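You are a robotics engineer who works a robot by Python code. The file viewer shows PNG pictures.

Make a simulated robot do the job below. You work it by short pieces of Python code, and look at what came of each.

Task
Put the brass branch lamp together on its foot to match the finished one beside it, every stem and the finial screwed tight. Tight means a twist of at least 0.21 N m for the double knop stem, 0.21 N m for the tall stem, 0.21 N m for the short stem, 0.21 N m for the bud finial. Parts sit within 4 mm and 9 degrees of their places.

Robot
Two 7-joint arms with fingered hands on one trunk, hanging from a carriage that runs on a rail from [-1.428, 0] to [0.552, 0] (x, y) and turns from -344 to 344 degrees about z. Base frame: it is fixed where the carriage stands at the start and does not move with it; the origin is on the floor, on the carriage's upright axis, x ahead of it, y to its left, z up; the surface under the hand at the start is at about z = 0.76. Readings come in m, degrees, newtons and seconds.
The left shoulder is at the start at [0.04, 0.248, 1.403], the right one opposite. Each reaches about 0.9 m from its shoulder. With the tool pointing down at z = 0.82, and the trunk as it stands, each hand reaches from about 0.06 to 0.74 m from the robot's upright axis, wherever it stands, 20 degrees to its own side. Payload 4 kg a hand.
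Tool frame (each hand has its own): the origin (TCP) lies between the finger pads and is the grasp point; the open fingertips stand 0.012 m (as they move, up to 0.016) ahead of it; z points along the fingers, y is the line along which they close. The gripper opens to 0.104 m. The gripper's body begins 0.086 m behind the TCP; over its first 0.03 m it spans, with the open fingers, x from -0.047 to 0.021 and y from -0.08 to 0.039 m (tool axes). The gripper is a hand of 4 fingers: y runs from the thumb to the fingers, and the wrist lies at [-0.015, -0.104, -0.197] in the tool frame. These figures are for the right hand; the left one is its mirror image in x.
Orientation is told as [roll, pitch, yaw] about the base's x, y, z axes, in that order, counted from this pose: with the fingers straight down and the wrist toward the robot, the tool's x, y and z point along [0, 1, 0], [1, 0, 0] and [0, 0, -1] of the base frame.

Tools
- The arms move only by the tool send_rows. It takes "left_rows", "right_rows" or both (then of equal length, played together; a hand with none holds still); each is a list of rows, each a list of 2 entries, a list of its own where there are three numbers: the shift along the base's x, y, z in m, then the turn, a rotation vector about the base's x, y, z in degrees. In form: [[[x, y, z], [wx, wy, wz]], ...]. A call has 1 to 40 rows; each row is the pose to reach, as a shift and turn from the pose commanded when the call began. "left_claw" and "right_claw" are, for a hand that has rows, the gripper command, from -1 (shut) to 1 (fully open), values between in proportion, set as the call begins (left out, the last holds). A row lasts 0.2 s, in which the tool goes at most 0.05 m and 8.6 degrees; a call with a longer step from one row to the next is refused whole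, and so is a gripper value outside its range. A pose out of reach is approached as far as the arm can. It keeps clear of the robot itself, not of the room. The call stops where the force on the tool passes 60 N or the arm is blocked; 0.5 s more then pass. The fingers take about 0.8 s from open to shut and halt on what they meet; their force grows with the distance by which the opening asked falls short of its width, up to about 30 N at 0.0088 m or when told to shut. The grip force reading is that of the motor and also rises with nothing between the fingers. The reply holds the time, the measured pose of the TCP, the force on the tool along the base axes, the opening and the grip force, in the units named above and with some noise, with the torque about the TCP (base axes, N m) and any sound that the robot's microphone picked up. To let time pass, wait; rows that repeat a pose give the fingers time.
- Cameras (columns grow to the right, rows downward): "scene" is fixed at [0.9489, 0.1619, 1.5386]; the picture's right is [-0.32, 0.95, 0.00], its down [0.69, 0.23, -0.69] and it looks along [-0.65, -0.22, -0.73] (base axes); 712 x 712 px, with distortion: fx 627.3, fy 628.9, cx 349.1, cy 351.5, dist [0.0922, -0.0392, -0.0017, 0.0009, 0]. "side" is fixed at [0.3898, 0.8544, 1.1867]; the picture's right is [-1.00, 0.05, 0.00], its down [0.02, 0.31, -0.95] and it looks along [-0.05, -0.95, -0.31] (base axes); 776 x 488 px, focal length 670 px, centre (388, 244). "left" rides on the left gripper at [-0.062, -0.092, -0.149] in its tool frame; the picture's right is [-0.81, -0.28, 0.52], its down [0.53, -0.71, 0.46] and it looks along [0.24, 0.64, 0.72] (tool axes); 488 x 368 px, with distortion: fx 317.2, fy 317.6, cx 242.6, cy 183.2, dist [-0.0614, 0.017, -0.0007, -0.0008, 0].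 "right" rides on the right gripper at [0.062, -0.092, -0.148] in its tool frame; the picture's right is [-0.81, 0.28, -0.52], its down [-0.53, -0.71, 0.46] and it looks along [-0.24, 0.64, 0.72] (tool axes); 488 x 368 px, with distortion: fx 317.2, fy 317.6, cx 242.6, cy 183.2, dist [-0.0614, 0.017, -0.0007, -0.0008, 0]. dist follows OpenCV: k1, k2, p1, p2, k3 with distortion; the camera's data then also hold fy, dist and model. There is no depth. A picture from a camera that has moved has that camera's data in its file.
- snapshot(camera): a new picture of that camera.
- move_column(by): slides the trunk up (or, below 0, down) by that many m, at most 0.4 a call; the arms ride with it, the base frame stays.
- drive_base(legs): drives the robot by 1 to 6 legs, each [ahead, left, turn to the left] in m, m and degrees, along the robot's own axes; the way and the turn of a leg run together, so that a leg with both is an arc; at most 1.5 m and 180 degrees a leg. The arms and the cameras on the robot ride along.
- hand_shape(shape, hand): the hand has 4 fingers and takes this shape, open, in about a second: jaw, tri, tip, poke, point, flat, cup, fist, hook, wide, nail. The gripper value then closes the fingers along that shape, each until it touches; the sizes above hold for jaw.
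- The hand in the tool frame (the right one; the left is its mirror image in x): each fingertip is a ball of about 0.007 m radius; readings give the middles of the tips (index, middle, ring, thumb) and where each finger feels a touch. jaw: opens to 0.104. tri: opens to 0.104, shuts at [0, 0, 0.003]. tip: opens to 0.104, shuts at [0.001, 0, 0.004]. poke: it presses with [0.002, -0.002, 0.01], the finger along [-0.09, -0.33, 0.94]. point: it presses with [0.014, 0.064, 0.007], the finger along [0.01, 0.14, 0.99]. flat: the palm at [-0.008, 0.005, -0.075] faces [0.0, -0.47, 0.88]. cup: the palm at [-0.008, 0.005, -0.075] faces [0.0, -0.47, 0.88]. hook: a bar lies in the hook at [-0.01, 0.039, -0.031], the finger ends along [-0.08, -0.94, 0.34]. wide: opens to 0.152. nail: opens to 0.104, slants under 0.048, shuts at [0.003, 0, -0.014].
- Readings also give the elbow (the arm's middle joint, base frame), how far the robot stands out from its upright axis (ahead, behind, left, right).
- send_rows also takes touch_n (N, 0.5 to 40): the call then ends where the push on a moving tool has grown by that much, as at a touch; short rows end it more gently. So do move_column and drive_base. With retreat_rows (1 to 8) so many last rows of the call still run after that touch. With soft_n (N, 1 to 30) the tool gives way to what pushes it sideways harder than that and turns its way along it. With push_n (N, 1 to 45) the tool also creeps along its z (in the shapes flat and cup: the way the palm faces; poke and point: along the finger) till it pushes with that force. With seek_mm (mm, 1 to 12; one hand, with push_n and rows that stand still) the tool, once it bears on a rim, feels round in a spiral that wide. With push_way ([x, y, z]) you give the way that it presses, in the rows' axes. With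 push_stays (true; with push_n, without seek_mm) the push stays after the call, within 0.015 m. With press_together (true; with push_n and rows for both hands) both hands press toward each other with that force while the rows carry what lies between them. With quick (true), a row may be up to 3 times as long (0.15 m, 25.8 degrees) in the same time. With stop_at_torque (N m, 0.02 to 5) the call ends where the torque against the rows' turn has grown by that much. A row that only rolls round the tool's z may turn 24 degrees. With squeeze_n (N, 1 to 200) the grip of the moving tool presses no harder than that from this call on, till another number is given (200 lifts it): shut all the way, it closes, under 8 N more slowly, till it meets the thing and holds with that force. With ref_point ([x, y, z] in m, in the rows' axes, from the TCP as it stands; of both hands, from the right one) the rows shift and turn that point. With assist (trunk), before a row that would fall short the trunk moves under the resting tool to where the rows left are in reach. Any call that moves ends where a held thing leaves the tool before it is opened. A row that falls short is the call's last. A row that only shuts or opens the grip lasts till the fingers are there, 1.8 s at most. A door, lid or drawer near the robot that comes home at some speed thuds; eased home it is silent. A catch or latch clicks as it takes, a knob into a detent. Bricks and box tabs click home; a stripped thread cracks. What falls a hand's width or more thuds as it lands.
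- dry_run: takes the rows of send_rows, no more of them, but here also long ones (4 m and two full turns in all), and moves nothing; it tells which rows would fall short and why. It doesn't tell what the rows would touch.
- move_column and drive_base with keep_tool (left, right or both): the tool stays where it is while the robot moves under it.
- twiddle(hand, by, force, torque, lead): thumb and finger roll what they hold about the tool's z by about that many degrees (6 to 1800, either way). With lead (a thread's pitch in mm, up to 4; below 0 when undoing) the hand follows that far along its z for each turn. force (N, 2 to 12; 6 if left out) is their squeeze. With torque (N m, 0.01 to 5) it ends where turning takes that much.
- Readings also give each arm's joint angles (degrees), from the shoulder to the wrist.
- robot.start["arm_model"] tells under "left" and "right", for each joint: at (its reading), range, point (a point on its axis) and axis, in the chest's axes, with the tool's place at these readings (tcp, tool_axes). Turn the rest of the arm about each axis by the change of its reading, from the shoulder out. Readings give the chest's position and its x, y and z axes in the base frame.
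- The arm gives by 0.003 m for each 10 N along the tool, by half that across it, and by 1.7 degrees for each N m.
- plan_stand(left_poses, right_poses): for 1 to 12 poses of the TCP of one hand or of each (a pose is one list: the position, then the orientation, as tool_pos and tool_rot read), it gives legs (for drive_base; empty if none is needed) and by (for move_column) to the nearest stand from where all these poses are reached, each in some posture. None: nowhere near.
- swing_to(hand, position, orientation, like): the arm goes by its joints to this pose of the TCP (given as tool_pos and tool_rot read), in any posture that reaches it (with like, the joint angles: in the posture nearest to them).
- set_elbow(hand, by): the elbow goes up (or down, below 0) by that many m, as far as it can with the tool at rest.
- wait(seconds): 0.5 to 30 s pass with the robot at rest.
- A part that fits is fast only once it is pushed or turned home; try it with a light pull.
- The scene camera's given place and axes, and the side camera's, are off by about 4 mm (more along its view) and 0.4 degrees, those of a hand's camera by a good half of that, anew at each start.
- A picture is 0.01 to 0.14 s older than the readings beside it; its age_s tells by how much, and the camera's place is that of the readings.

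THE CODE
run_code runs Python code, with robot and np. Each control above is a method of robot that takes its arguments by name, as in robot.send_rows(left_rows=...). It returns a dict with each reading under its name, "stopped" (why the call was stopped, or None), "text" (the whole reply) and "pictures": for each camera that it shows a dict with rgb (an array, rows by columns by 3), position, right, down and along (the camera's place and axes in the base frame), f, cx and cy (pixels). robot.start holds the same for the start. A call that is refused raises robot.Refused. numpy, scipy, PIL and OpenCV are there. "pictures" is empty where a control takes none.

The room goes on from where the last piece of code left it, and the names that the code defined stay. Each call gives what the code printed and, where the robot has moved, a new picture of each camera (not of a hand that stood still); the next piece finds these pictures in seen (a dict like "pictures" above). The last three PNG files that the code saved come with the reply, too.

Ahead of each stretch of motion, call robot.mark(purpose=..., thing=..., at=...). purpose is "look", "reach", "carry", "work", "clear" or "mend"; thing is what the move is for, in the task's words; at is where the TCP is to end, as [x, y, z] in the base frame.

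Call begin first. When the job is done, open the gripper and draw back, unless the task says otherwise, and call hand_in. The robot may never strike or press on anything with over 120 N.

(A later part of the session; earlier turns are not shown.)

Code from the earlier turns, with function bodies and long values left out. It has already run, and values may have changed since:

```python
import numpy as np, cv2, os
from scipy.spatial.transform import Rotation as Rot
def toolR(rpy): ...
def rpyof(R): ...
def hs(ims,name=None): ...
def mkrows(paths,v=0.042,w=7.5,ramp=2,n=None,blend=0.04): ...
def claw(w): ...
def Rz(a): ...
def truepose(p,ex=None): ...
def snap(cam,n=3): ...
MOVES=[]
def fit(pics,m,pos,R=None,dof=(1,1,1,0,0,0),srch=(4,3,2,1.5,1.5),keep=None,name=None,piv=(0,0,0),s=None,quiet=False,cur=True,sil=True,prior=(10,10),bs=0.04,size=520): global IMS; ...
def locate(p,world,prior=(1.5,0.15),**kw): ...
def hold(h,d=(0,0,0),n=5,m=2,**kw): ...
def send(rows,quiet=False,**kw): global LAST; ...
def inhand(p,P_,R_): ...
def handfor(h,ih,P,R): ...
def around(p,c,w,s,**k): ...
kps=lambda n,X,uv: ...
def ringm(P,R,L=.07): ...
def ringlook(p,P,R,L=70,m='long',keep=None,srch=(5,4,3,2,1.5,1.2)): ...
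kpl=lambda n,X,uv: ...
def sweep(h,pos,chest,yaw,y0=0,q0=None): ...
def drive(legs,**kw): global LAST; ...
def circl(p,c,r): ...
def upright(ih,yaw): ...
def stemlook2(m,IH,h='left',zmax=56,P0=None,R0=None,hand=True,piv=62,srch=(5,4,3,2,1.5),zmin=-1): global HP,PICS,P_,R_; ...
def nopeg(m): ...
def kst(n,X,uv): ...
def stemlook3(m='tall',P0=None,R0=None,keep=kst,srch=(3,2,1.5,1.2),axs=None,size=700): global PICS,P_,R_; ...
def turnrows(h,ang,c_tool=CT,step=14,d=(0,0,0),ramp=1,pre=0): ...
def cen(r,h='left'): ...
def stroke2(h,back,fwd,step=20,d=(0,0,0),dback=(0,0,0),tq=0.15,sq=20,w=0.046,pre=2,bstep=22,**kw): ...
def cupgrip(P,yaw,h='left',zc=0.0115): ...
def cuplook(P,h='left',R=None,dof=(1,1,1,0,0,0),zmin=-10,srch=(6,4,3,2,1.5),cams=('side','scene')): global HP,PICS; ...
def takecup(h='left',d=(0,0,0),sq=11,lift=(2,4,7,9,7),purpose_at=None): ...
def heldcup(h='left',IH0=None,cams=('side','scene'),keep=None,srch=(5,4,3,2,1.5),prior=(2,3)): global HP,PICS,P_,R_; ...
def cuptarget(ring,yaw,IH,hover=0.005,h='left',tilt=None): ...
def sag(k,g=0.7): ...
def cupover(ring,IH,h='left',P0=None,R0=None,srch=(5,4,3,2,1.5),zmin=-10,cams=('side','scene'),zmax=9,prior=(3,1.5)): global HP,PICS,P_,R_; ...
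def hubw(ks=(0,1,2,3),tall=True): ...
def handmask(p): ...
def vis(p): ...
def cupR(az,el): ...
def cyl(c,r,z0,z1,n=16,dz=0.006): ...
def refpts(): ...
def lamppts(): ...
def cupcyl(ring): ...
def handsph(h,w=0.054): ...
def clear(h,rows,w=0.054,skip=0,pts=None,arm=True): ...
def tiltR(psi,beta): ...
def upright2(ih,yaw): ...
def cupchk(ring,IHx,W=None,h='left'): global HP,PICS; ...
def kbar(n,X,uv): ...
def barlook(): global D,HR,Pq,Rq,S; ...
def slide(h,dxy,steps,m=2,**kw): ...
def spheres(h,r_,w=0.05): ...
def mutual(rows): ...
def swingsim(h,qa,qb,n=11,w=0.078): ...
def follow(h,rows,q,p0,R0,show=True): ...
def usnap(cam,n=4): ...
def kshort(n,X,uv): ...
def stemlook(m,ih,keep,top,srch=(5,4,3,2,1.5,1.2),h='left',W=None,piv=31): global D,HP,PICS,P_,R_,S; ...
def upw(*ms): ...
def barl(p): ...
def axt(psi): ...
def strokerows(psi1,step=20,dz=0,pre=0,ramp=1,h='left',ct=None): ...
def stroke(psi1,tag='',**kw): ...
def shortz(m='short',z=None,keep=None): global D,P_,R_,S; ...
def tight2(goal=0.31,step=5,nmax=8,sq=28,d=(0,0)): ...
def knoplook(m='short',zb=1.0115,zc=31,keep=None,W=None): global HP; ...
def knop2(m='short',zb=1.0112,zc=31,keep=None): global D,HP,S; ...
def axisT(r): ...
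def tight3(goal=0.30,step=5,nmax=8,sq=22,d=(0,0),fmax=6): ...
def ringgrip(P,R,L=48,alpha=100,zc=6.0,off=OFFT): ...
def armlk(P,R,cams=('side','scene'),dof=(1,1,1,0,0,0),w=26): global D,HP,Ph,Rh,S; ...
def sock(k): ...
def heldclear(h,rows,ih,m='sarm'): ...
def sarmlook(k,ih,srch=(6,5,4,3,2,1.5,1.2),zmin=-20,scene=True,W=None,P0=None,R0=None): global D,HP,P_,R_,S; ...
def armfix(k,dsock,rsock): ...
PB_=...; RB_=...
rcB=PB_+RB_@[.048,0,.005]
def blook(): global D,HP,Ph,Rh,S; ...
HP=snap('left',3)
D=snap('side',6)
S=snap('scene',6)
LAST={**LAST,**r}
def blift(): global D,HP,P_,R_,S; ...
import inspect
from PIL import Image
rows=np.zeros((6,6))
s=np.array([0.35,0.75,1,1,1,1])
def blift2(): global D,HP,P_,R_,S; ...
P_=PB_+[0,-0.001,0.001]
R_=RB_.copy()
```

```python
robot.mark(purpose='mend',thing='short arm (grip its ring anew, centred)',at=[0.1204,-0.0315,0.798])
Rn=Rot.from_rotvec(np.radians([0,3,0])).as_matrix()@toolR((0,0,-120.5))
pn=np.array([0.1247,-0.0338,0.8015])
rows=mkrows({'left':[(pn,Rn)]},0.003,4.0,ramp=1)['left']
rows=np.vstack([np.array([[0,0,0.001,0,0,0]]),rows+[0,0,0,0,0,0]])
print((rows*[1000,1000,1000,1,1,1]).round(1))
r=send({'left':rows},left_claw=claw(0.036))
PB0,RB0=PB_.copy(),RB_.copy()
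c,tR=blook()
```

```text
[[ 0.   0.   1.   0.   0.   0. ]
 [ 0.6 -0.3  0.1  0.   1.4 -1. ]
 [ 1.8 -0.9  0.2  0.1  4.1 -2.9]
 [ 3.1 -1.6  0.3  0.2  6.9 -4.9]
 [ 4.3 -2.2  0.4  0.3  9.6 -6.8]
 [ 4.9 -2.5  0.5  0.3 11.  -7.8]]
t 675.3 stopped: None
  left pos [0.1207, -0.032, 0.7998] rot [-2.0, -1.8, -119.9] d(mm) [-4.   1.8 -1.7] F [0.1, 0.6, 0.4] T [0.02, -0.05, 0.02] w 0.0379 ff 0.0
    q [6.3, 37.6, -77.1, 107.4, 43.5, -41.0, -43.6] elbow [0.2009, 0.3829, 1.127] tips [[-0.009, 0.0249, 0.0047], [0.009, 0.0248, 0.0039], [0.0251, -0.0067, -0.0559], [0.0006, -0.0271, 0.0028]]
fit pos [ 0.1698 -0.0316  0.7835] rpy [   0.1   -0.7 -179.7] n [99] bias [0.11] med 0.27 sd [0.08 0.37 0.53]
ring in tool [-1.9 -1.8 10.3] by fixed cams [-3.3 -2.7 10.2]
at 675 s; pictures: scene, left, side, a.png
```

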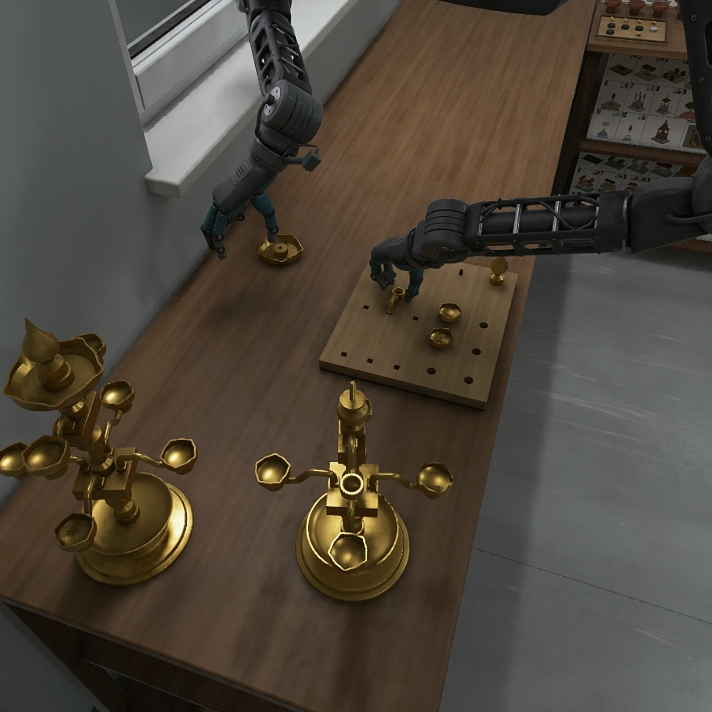

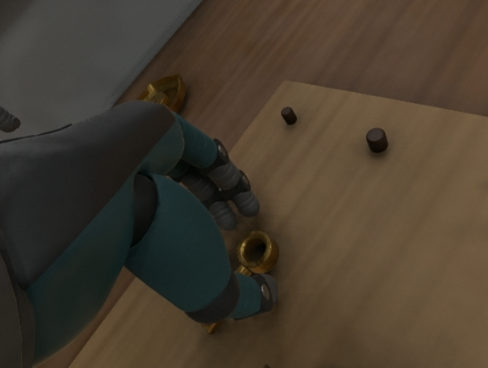

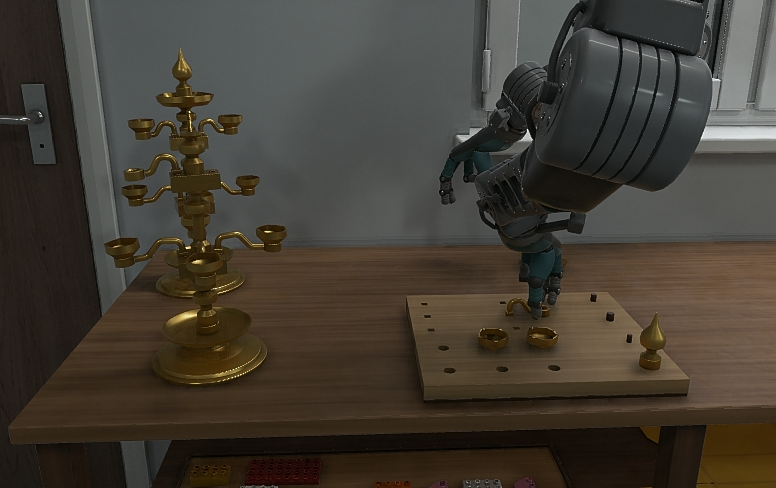

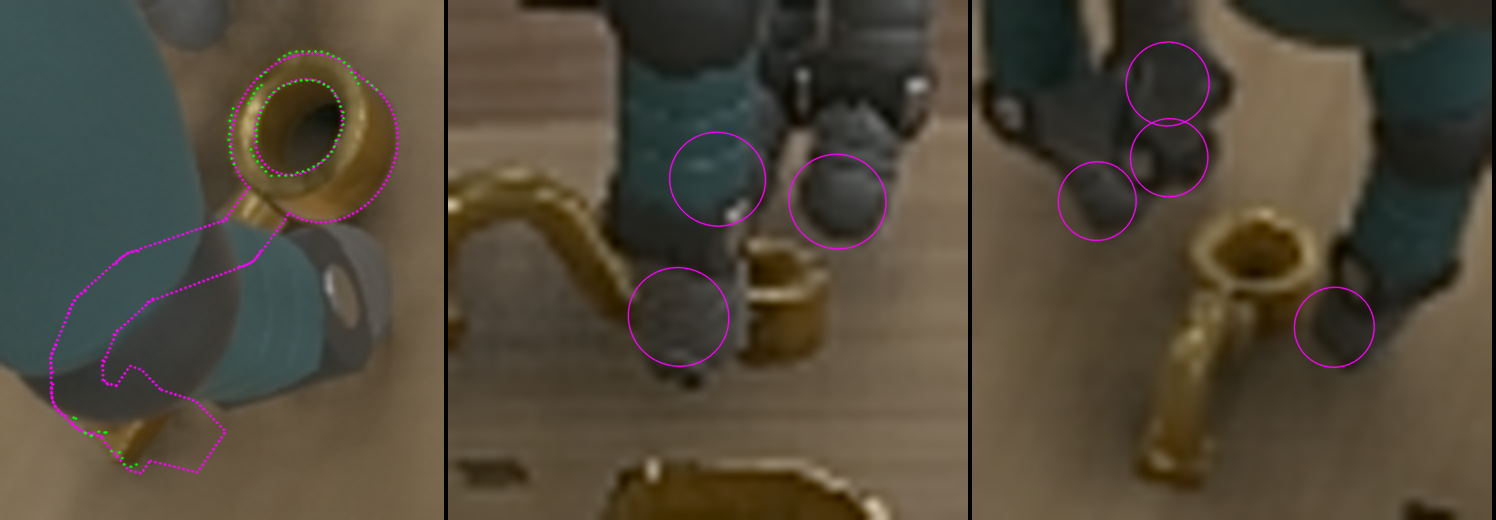

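```python
D=snap('side',8); S=snap('scene',8)
Pf,Rf=fit([D,S],'sarm',PB_,RB_,dof=(1,1,0,0,0,1),piv=(0,0,0),srch=(7,5,4,3,2,1.5),prior=(3,4),size=480,keep=lambda n,X,uv:(X[:,2]>0.3)&((X[:,0]<30)|(X[:,0]>51) if n=='side' else (X[:,0]<60))); A=IMS[:]
tp,tR=truepose(HP); rc=Pf+Rf@[.048,0,.005]; print('ring',rc.round(4),'in tool',(tR.T@(rc-tp)*1000).round(1),'tp',tp.round(4))
Ph,Rh=fit([HP],'sarm',Pf,Rf,dof=(1,1,1,0,0,1),piv=(48,0,5),srch=(7,5,4,3,2,1.5),prior=(3,5),size=480,keep=lambda n,X,uv:(X[:,2]>0.3)&((X[:,0]>38)&(uv[:,1]<268)|(uv[:,1]>324)))
print('hand cam ring',(Ph+Rh@[.048,0,.005]).round(4),(tR.T@(Ph+Rh@[.048,0,.005]-tp)*1000).round(1))
hs(A+IMS,'a.png')
print([ (k,type(v)) for k,v in MOVES[-6][3]['pictures'].items()])
```

```text
fit pos [ 0.1693 -0.0303  0.7836] rpy [  0.1  -0.7 179. ] n [87, 67] bias [-0.02  0.03] med 0.3 sd [0.2  0.33 0.62]
ring [ 0.1214 -0.0295  0.7892] in tool [-3.5 -3.6 10.2] tp [ 0.1231 -0.0342  0.7994]
fit pos [ 0.1698 -0.0333  0.7834] rpy [  0.1  -0.7 178.3] n [91] bias [0.1] med 0.26 sd [0.09 0.49 0.69 0.82]
hand cam ring [ 0.1219 -0.0319  0.789 ] [-1.8 -1.7 10.4]
[]
at 675 s; pictures: a.png
```

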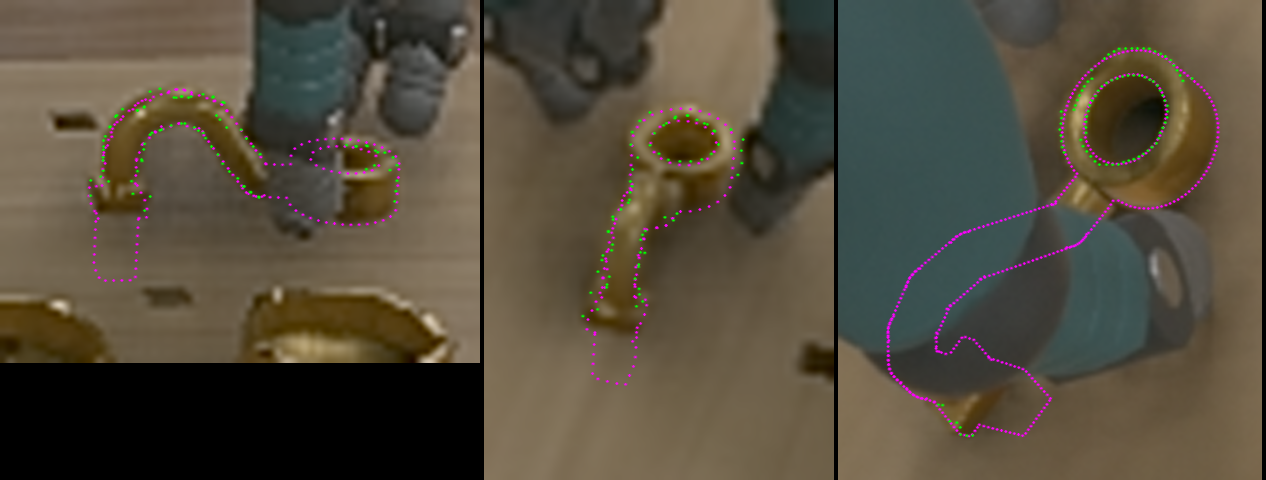

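```python
r=slide('left',(1.1,0.3),[1.2,1.1,1.0],m=1,touch_n=2.0)
c,tR=blook()
```

```text
t 676.5 stopped: None
  left pos [0.122, -0.0314, 0.7964] rot [-2.0, -1.8, -119.9] d(mm) [-3.8  2.1 -1.8] F [0.5, 0.2, 1.0] T [0.0, -0.02, 0.01] w 0.0379 ff 0.1
    q [6.3, 37.4, -77.2, 106.9, 43.7, -40.6, -43.9] elbow [0.1996, 0.3786, 1.1273] tips [[-0.009, 0.0249, 0.0047], [0.009, 0.0248, 0.0039], [0.0251, -0.0067, -0.0559], [0.0006, -0.0271, 0.0028]]
  | left_touch: [-, -, -, [-0.0034, -0.0298, 0.0112]]
went down 3.3
fit pos [ 0.1709 -0.0315  0.7828] rpy [   0.1   -0.7 -179.7] n [95] bias [0.04] med 0.28 sd [0.09 0.39 0.54]
ring in tool [-2.  -1.5  7.7] by fixed cams [-4.3 -1.8  7. ]
at 677 s; pictures: scene, side, a.png
```

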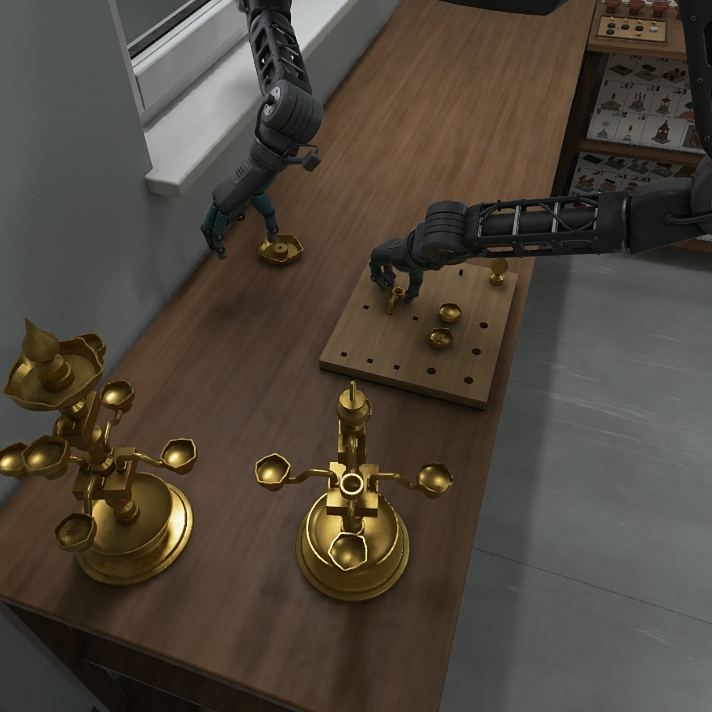

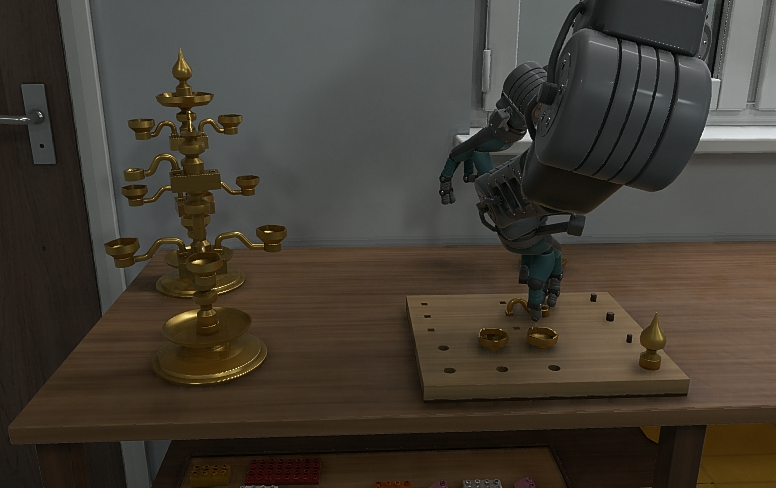

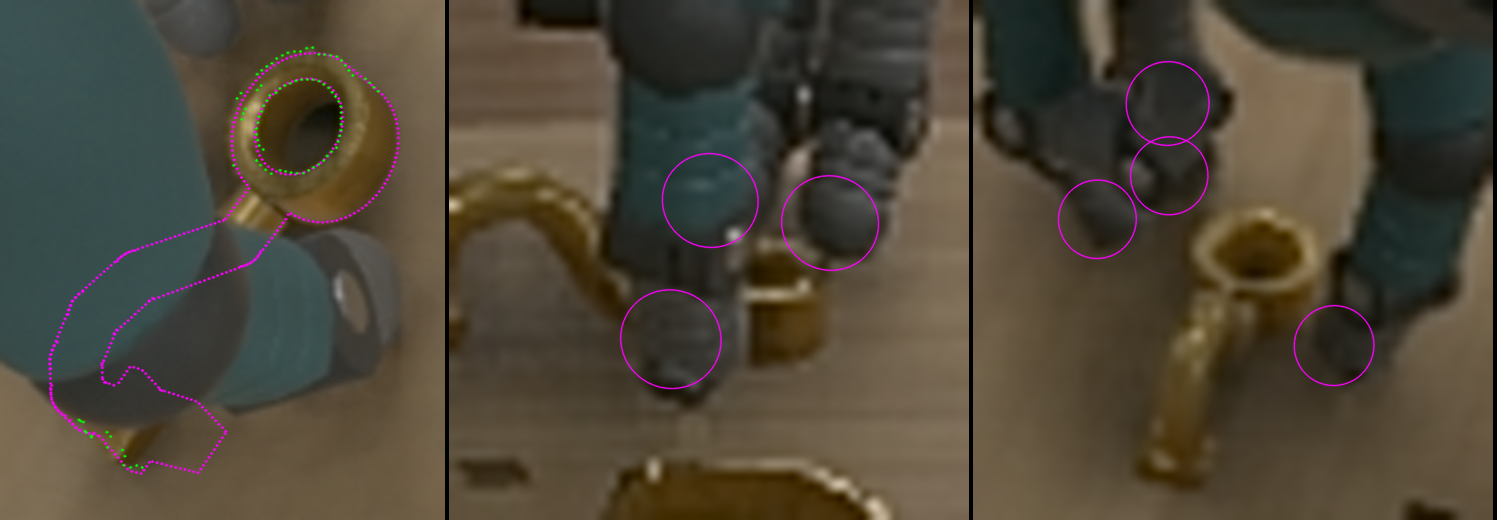

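```python
r=hold('left',(-0.2,0,-0.9),n=5,m=1,left_claw=-1,squeeze_n=14)
print(cen(r))
```

```text
t 679.3 stopped: None
  left pos [0.1225, -0.0313, 0.7962] rot [-1.8, -1.8, -120.1] d(mm) [-3.1  2.2 -1.1] F [1.1, -2.0, 2.2] T [0.0, -0.01, -0.04] w 0.0116 ff 13.8
    q [6.4, 37.5, -77.2, 106.9, 43.7, -40.6, -44.0] elbow [0.1996, 0.3786, 1.1273] tips [[-0.0094, 0.0121, 0.0039], [0.0079, 0.0094, 0.0034], [0.0251, -0.0051, -0.0653], [0.001, -0.0166, 0.0035]]
  | left_mean force: [0.63, -1.13, 2.21]
  | left_touch: [[-0.0071, 0.0079, 0.0032], [0.0061, 0.0046, 0.0039], -, [-0.0018, -0.013, 0.0041]]
  | right_mean force: [-0.04, 0.04, -0.01]
[[-2.6 -2.1 11. ]
 [-2.7 -1.7 15.3]]
at 679 s; pictures: scene, left, side
```

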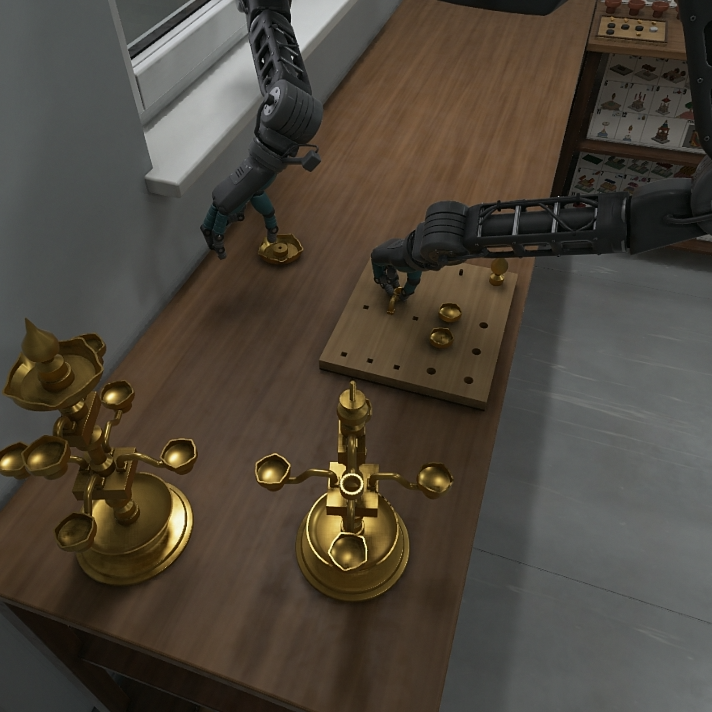

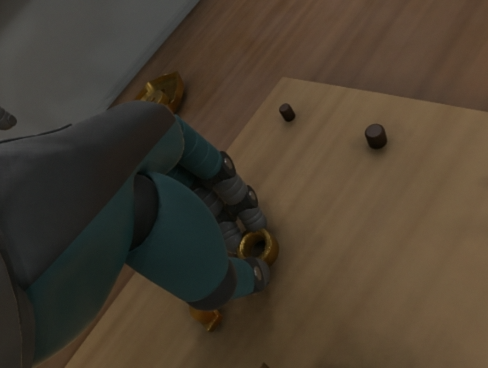

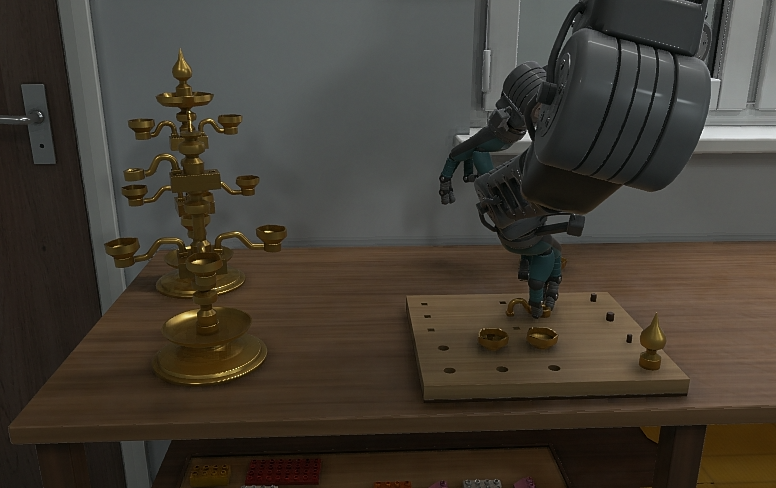

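```python
robot.mark(purpose='carry',thing='second short arm',at=[0.121,-0.032,0.826])
D0=snap('side',10)
rows=np.zeros((5,6)); rows[:,2]=np.array([1.5,3.2,4.2,4.2,4.2])/1000; rows[:,1]=np.array([0.3,0.6,0.6,0.6,0.6])/1000
r=send({'left':rows}); print(cen(r))
P_=Pf+[0,0,0.001]; R_=Rf.copy(); PB_=Pf.copy(); rcB=Pf+Rf@[.048,0,.005]
blift2()
hs([around(p,PB_+[-.022,0,.008],36,9,gain=1.5) for p in (D0,D)],'b.png')
```

```text
t 680.7 stopped: None
  left pos [0.1224, -0.0319, 0.7979] rot [-1.8, -1.8, -120.2] d(mm) [-3.2  1.  -3.6] F [1.4, -3.3, -2.1] T [-0.05, 0.04, -0.07] w 0.0106 ff 14.2
    q [6.4, 37.8, -77.1, 107.3, 43.7, -40.8, -43.9] elbow [0.2035, 0.3821, 1.1299] tips [[-0.0094, 0.0121, 0.0039], [0.0079, 0.0094, 0.0034], [0.0256, -0.0037, -0.0661], [0.001, -0.0166, 0.0035]]
  | left_mean force: [2.42, -2.21, -2.27]
  | left_touch: [[-0.0067, 0.0081, 0.0043], [0.0059, 0.0053, 0.0038], -, [-0.0006, -0.012, 0.0027]]
  | right_mean force: [-0.18, 0.13, 0.25]
[[-2.2 -1.5 10.6]
 [-2.7 -1.7 15.3]]
fit pos [ 0.1686 -0.0292  0.7845] rpy [ -0.8  -2.6 178.5] n [75, 43] bias [0.21 0.12] med 0.2 sd [0.23 0.48 0.32 1.37 1.14 1.21]
peg up 0.9 ring up 2.4
at 681 s; pictures: scene, side, a.png, b.png
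```

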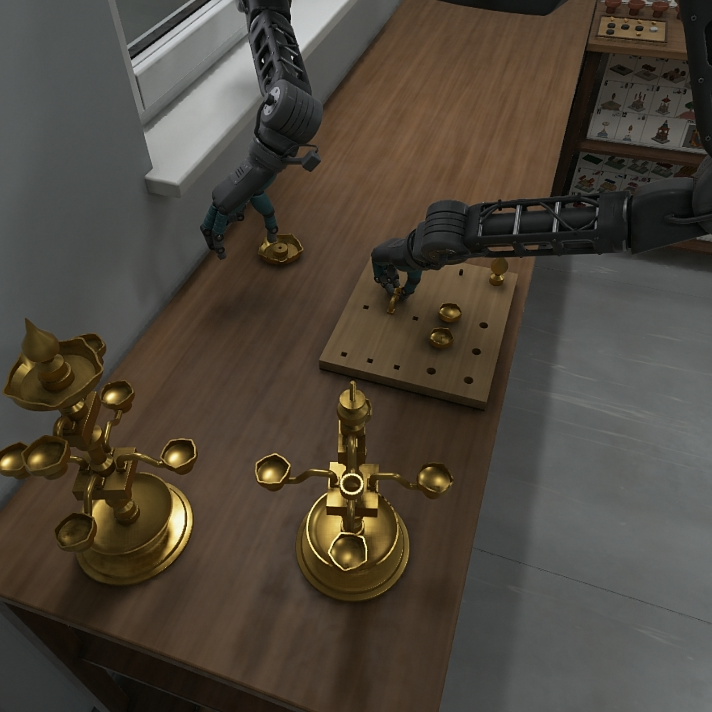

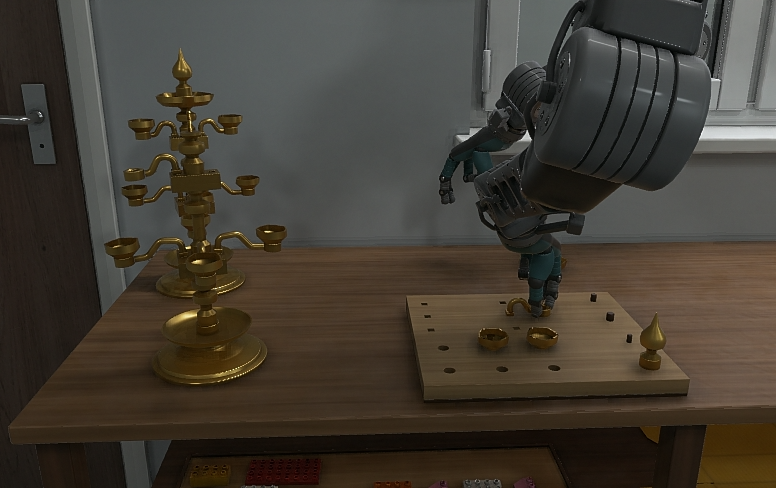

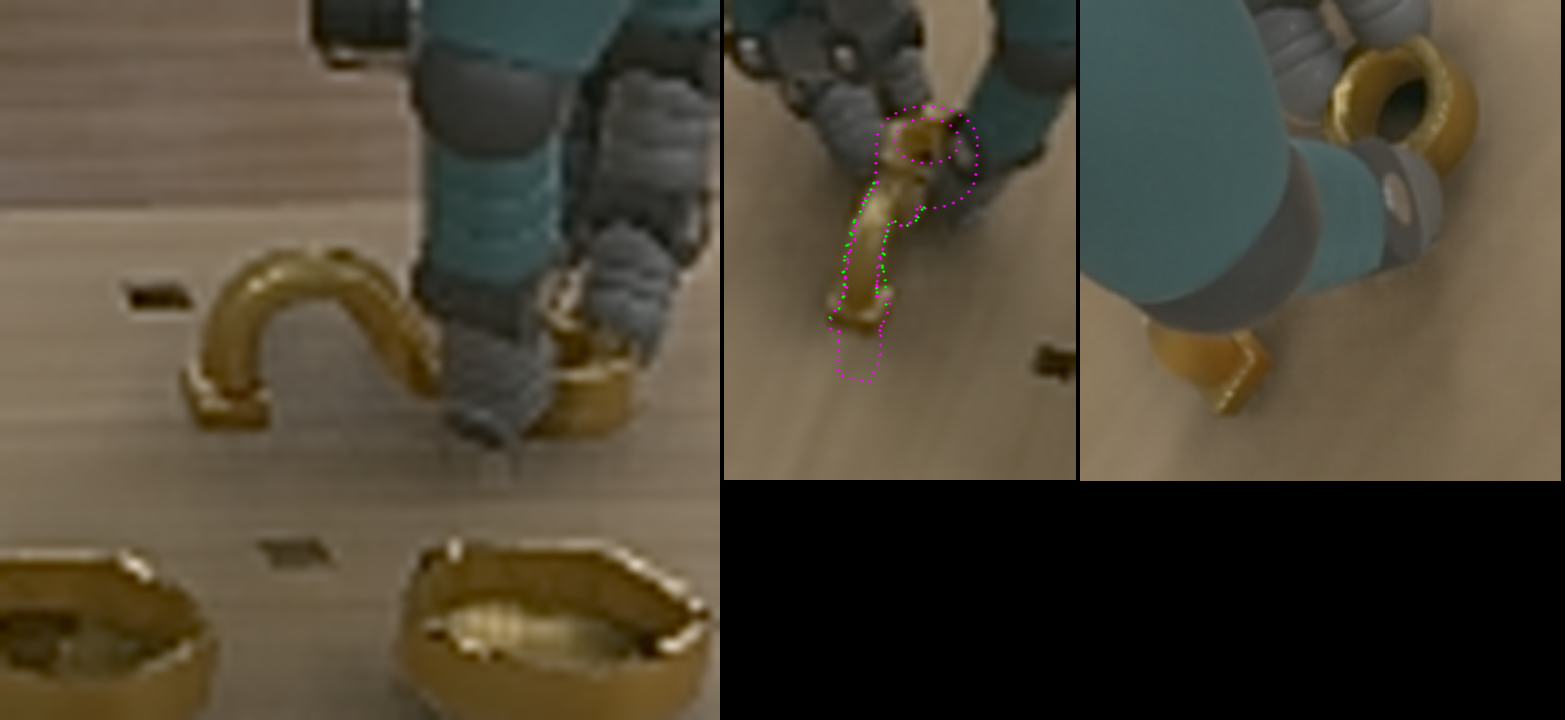

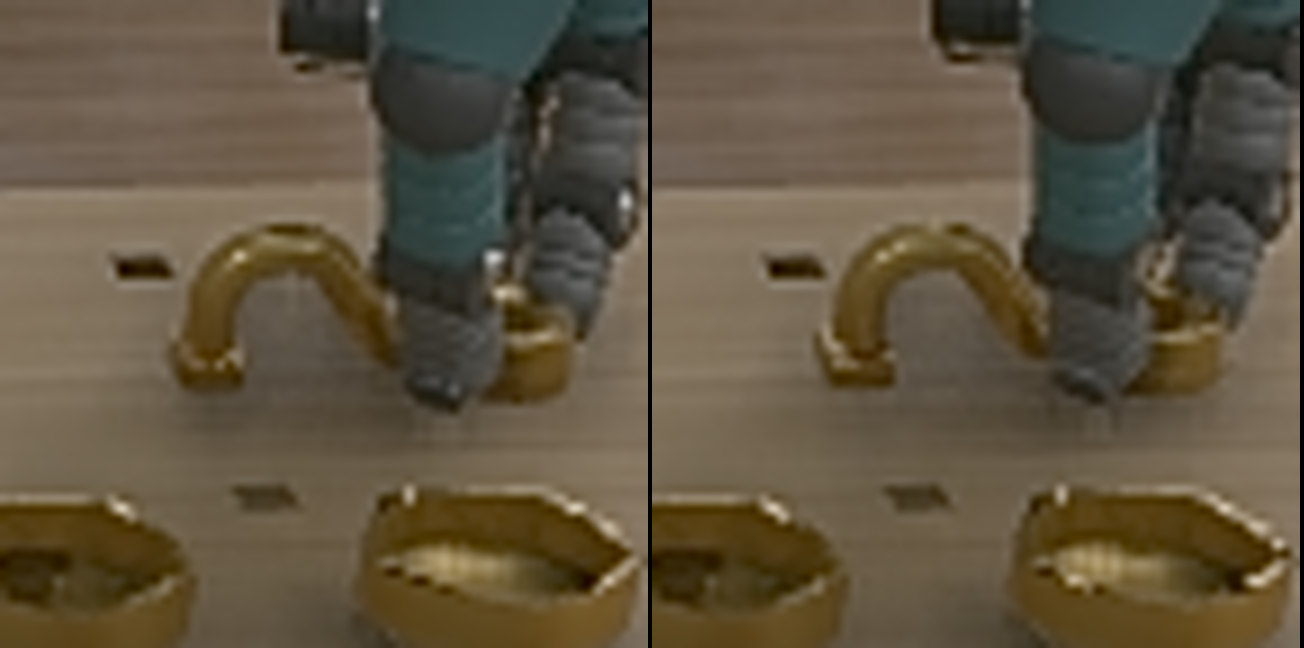

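```python
r=hold('left',(0.7,-1.0,0.2),n=3,m=2); print(cen(r))
D=snap('side',10)
hs([around(p,PB_+[-.022,0,.008],36,9,gain=1.5) for p in (D0,D)],'b.png')
```

```text
t 681.8 stopped: None
  left pos [0.1232, -0.0317, 0.7991] rot [-1.8, -1.8, -120.2] d(mm) [-3.1  2.2 -2.6] F [1.3, -3.4, -3.2] T [-0.04, 0.0, -0.09] w 0.0116 ff 13.7
    q [6.5, 37.8, -77.1, 107.5, 43.7, -41.0, -43.8] elbow [0.2035, 0.3821, 1.1299] tips [[-0.0095, 0.0127, 0.0046], [0.0094, 0.0079, 0.0025], [0.0256, -0.0037, -0.0661], [-0.0002, -0.016, 0.0032]]
  | left_mean force: [2.51, -2.6, -2.23]
  | left_touch: [[-0.007, 0.0086, 0.0036], [0.0055, 0.0053, 0.0036], -, [-0.0027, -0.0111, 0.0034]]
  | right_mean force: [-0.23, -0.24, 0.26]
[[-2.8 -0.8 10.3]
 [-2.9 -1.  15.2]]
at 682 s; pictures: scene, side, b.png
```

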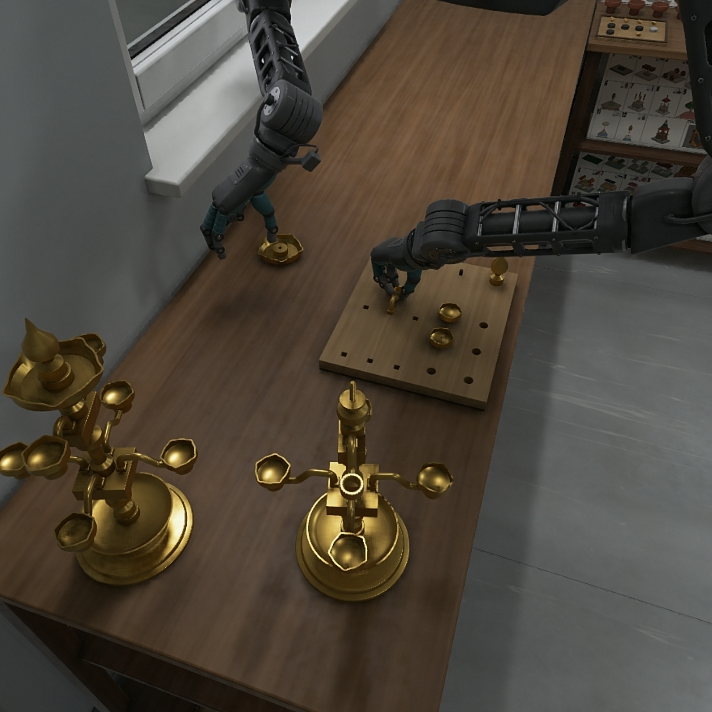

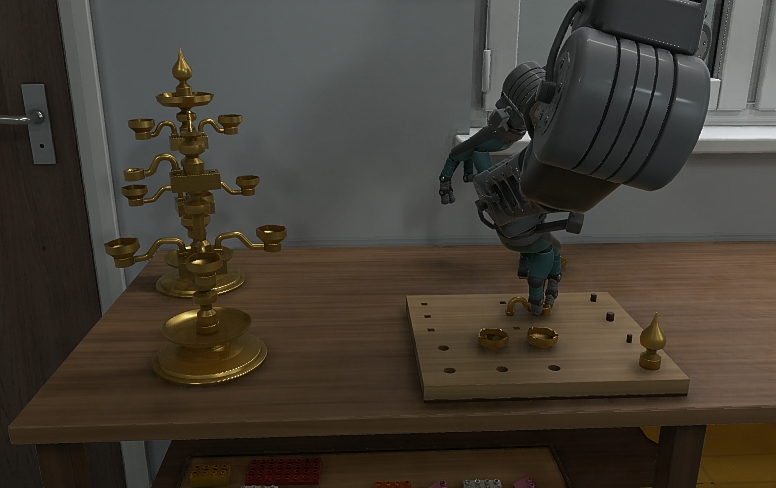

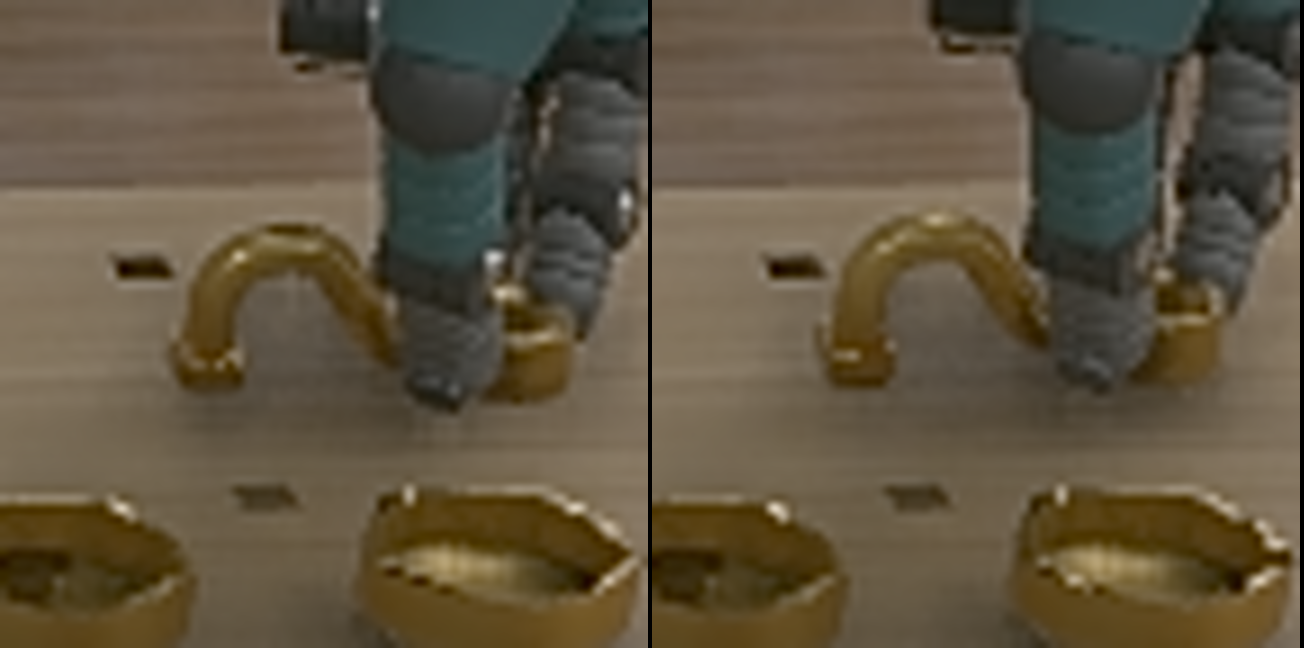

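```python
rows=np.zeros((8,6)); rows[:,2]=np.array([0.8,2.5,5,8,12,16.5,21,24])/1000; rows[:,1]=-np.array([0.7,1.2,1.3,1.3,1.3,1.3,1.3,1.3])/1000; rows[:,0]=0.0003
r=send({'left':rows}); print(cen(r))
P_=Pf+[0,0,0.026]; R_=Rf.copy()
HP=snap('left',3); D=snap('side',8); S=snap('scene',6)
hs([around(D,P_+[-.022,0,.0],42,7,gain=1.5),around(S,P_+[-.022,0,.0],42,7,gain=1.5),around(HP,P_+R_@[.024,0,.005],75,3.9,gain=1.6)],'a.png')
```

```text
t 683.9 stopped: None
  left pos [0.1223, -0.0331, 0.8242] rot [-2.0, -1.9, -120.0] d(mm) [-4.3  2.1 -1.5] F [0.2, -0.2, -0.5] T [0.0, -0.01, -0.05] w 0.0099 ff 13.8
    q [6.5, 39.0, -76.2, 112.2, 42.2, -44.0, -40.8] elbow [0.2043, 0.3853, 1.1316] tips [[-0.0095, 0.0127, 0.0046], [0.0088, 0.0076, 0.0037], [0.0256, -0.0037, -0.0661], [-0.002, -0.016, 0.0024]]
  | left_touch: [[-0.0073, 0.0089, 0.0039], [0.0046, 0.0033, 0.0025], -, [-0.0032, -0.0101, 0.0034]]
[[-4.4 -0.4  9.8]
 [-3.5 -1.1 15. ]]
at 684 s; pictures: scene, left, side, a.png
```

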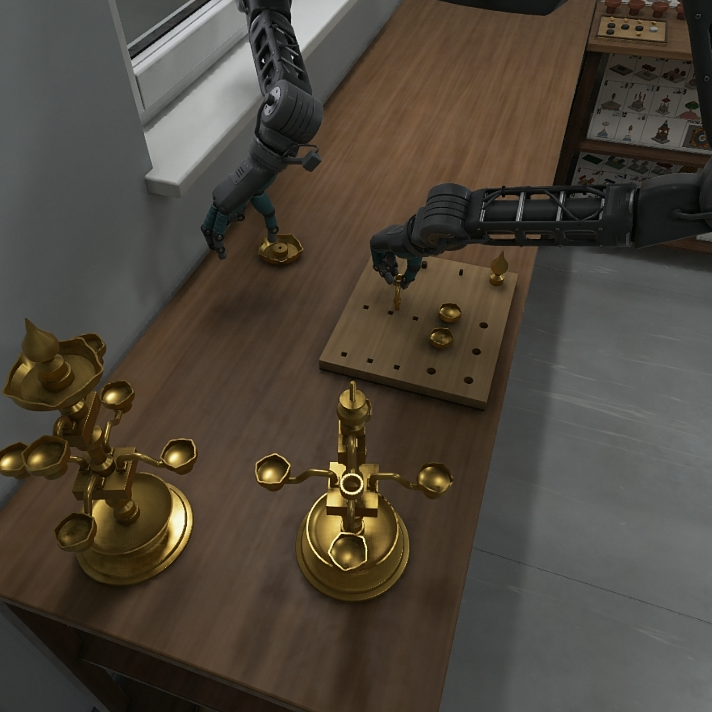

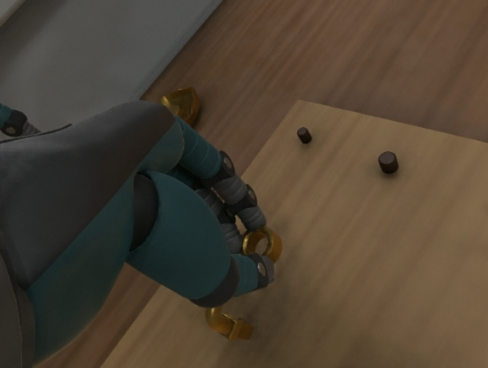

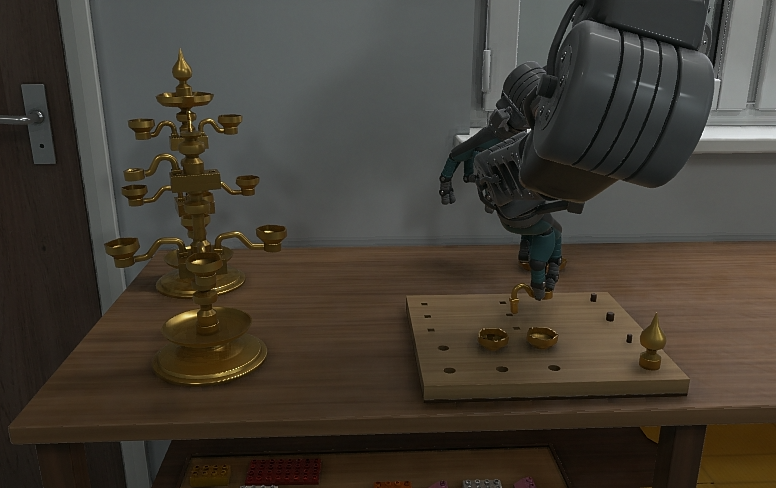

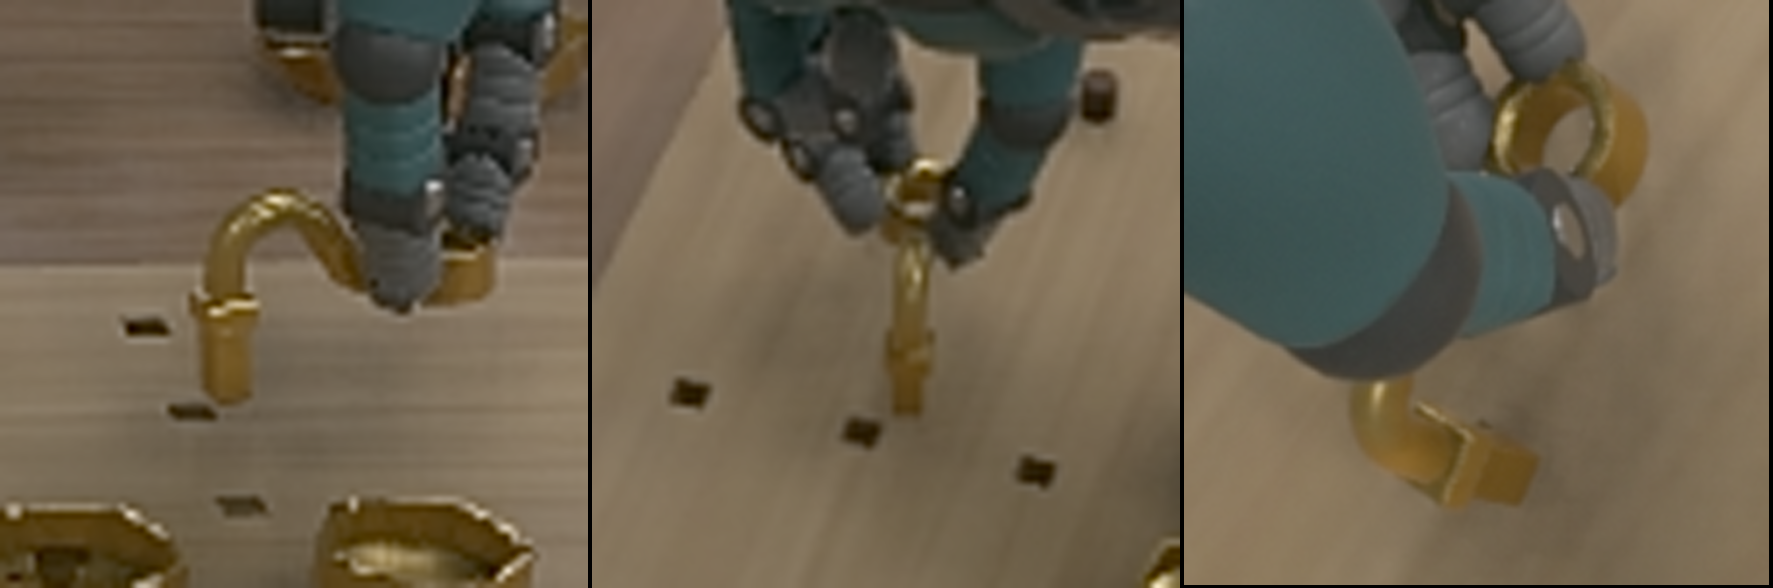

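```python
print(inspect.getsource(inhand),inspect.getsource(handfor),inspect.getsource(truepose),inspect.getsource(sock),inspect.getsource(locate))
P0=np.array([0.1660,-0.022,0.8085]); R0=Rz(189.5)@Rot.from_euler('y',-4,degrees=True).as_matrix()
kp=lambda n,X,uv:((X[:,0]<27) if n=='side' else (X[:,0]<36))
P_,R_=fit([D,S],'sarm',P0,R0,dof=(1,1,1,1,1,1),piv=(24,0,5),srch=(9,7,5,4,3,2,1.5),prior=(4,5),size=480,keep=kp); A=IMS[:]
Ph,Rh=fit([HP],'sarm',P_+[0.001,-0.003,0],R_,dof=(1,1,1,1,1,1),piv=(24,0,5),srch=(9,7,5,4,3,2,1.5),prior=(3,3),size=480,keep=lambda n,X,uv:((X[:,0]>38)&(uv[:,1]<252)&(uv[:,0]>244))|(uv[:,1]>311))
hs(A+IMS,'a.png')
tp,tR=truepose(HP); rp=np.array(LAST['left_tool_pos']); rR=toolR(LAST['left_tool_rot'])
print('fixed:',(rR.T@(P_-rp)*1000).round(1),'ring',(rR.T@(P_+R_@[.048,0,.005]-rp)*1000).round(1),rpyof(rR.T@R_) if 0 else Rot.from_matrix(rR.T@R_).as_euler('xyz',degrees=True).round(1))
print('hand:',(tR.T@(Ph-tp)*1000).round(1),'ring',(tR.T@(Ph+Rh@[.048,0,.005]-tp)*1000).round(1),Rot.from_matrix(tR.T@Rh).as_euler('xyz',degrees=True).round(1))
```

```text
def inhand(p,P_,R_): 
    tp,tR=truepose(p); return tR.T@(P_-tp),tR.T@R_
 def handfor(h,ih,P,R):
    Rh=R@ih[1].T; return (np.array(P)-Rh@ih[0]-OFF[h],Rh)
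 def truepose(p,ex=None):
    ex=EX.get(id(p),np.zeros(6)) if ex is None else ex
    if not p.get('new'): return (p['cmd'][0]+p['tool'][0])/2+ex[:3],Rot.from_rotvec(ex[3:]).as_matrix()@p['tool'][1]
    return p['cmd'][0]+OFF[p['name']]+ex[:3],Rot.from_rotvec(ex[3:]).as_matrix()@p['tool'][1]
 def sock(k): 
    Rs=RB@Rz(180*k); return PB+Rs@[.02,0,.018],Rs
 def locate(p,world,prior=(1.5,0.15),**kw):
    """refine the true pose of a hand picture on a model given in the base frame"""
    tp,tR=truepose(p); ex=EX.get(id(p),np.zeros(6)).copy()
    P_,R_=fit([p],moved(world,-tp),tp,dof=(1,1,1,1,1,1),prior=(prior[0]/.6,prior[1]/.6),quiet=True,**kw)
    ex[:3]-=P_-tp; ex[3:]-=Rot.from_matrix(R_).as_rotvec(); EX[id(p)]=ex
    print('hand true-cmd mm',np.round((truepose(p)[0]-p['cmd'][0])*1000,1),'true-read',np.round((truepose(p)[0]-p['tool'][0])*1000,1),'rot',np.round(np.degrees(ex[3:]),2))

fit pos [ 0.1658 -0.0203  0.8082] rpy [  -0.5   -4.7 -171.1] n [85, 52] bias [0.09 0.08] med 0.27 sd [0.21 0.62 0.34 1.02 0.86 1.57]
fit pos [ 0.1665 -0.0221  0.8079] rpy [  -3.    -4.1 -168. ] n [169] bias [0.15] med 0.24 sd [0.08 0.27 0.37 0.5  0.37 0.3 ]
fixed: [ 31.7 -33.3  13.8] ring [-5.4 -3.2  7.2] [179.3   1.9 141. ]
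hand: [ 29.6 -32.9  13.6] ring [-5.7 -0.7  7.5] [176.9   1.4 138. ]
at 684 s; pictures: a.png
```

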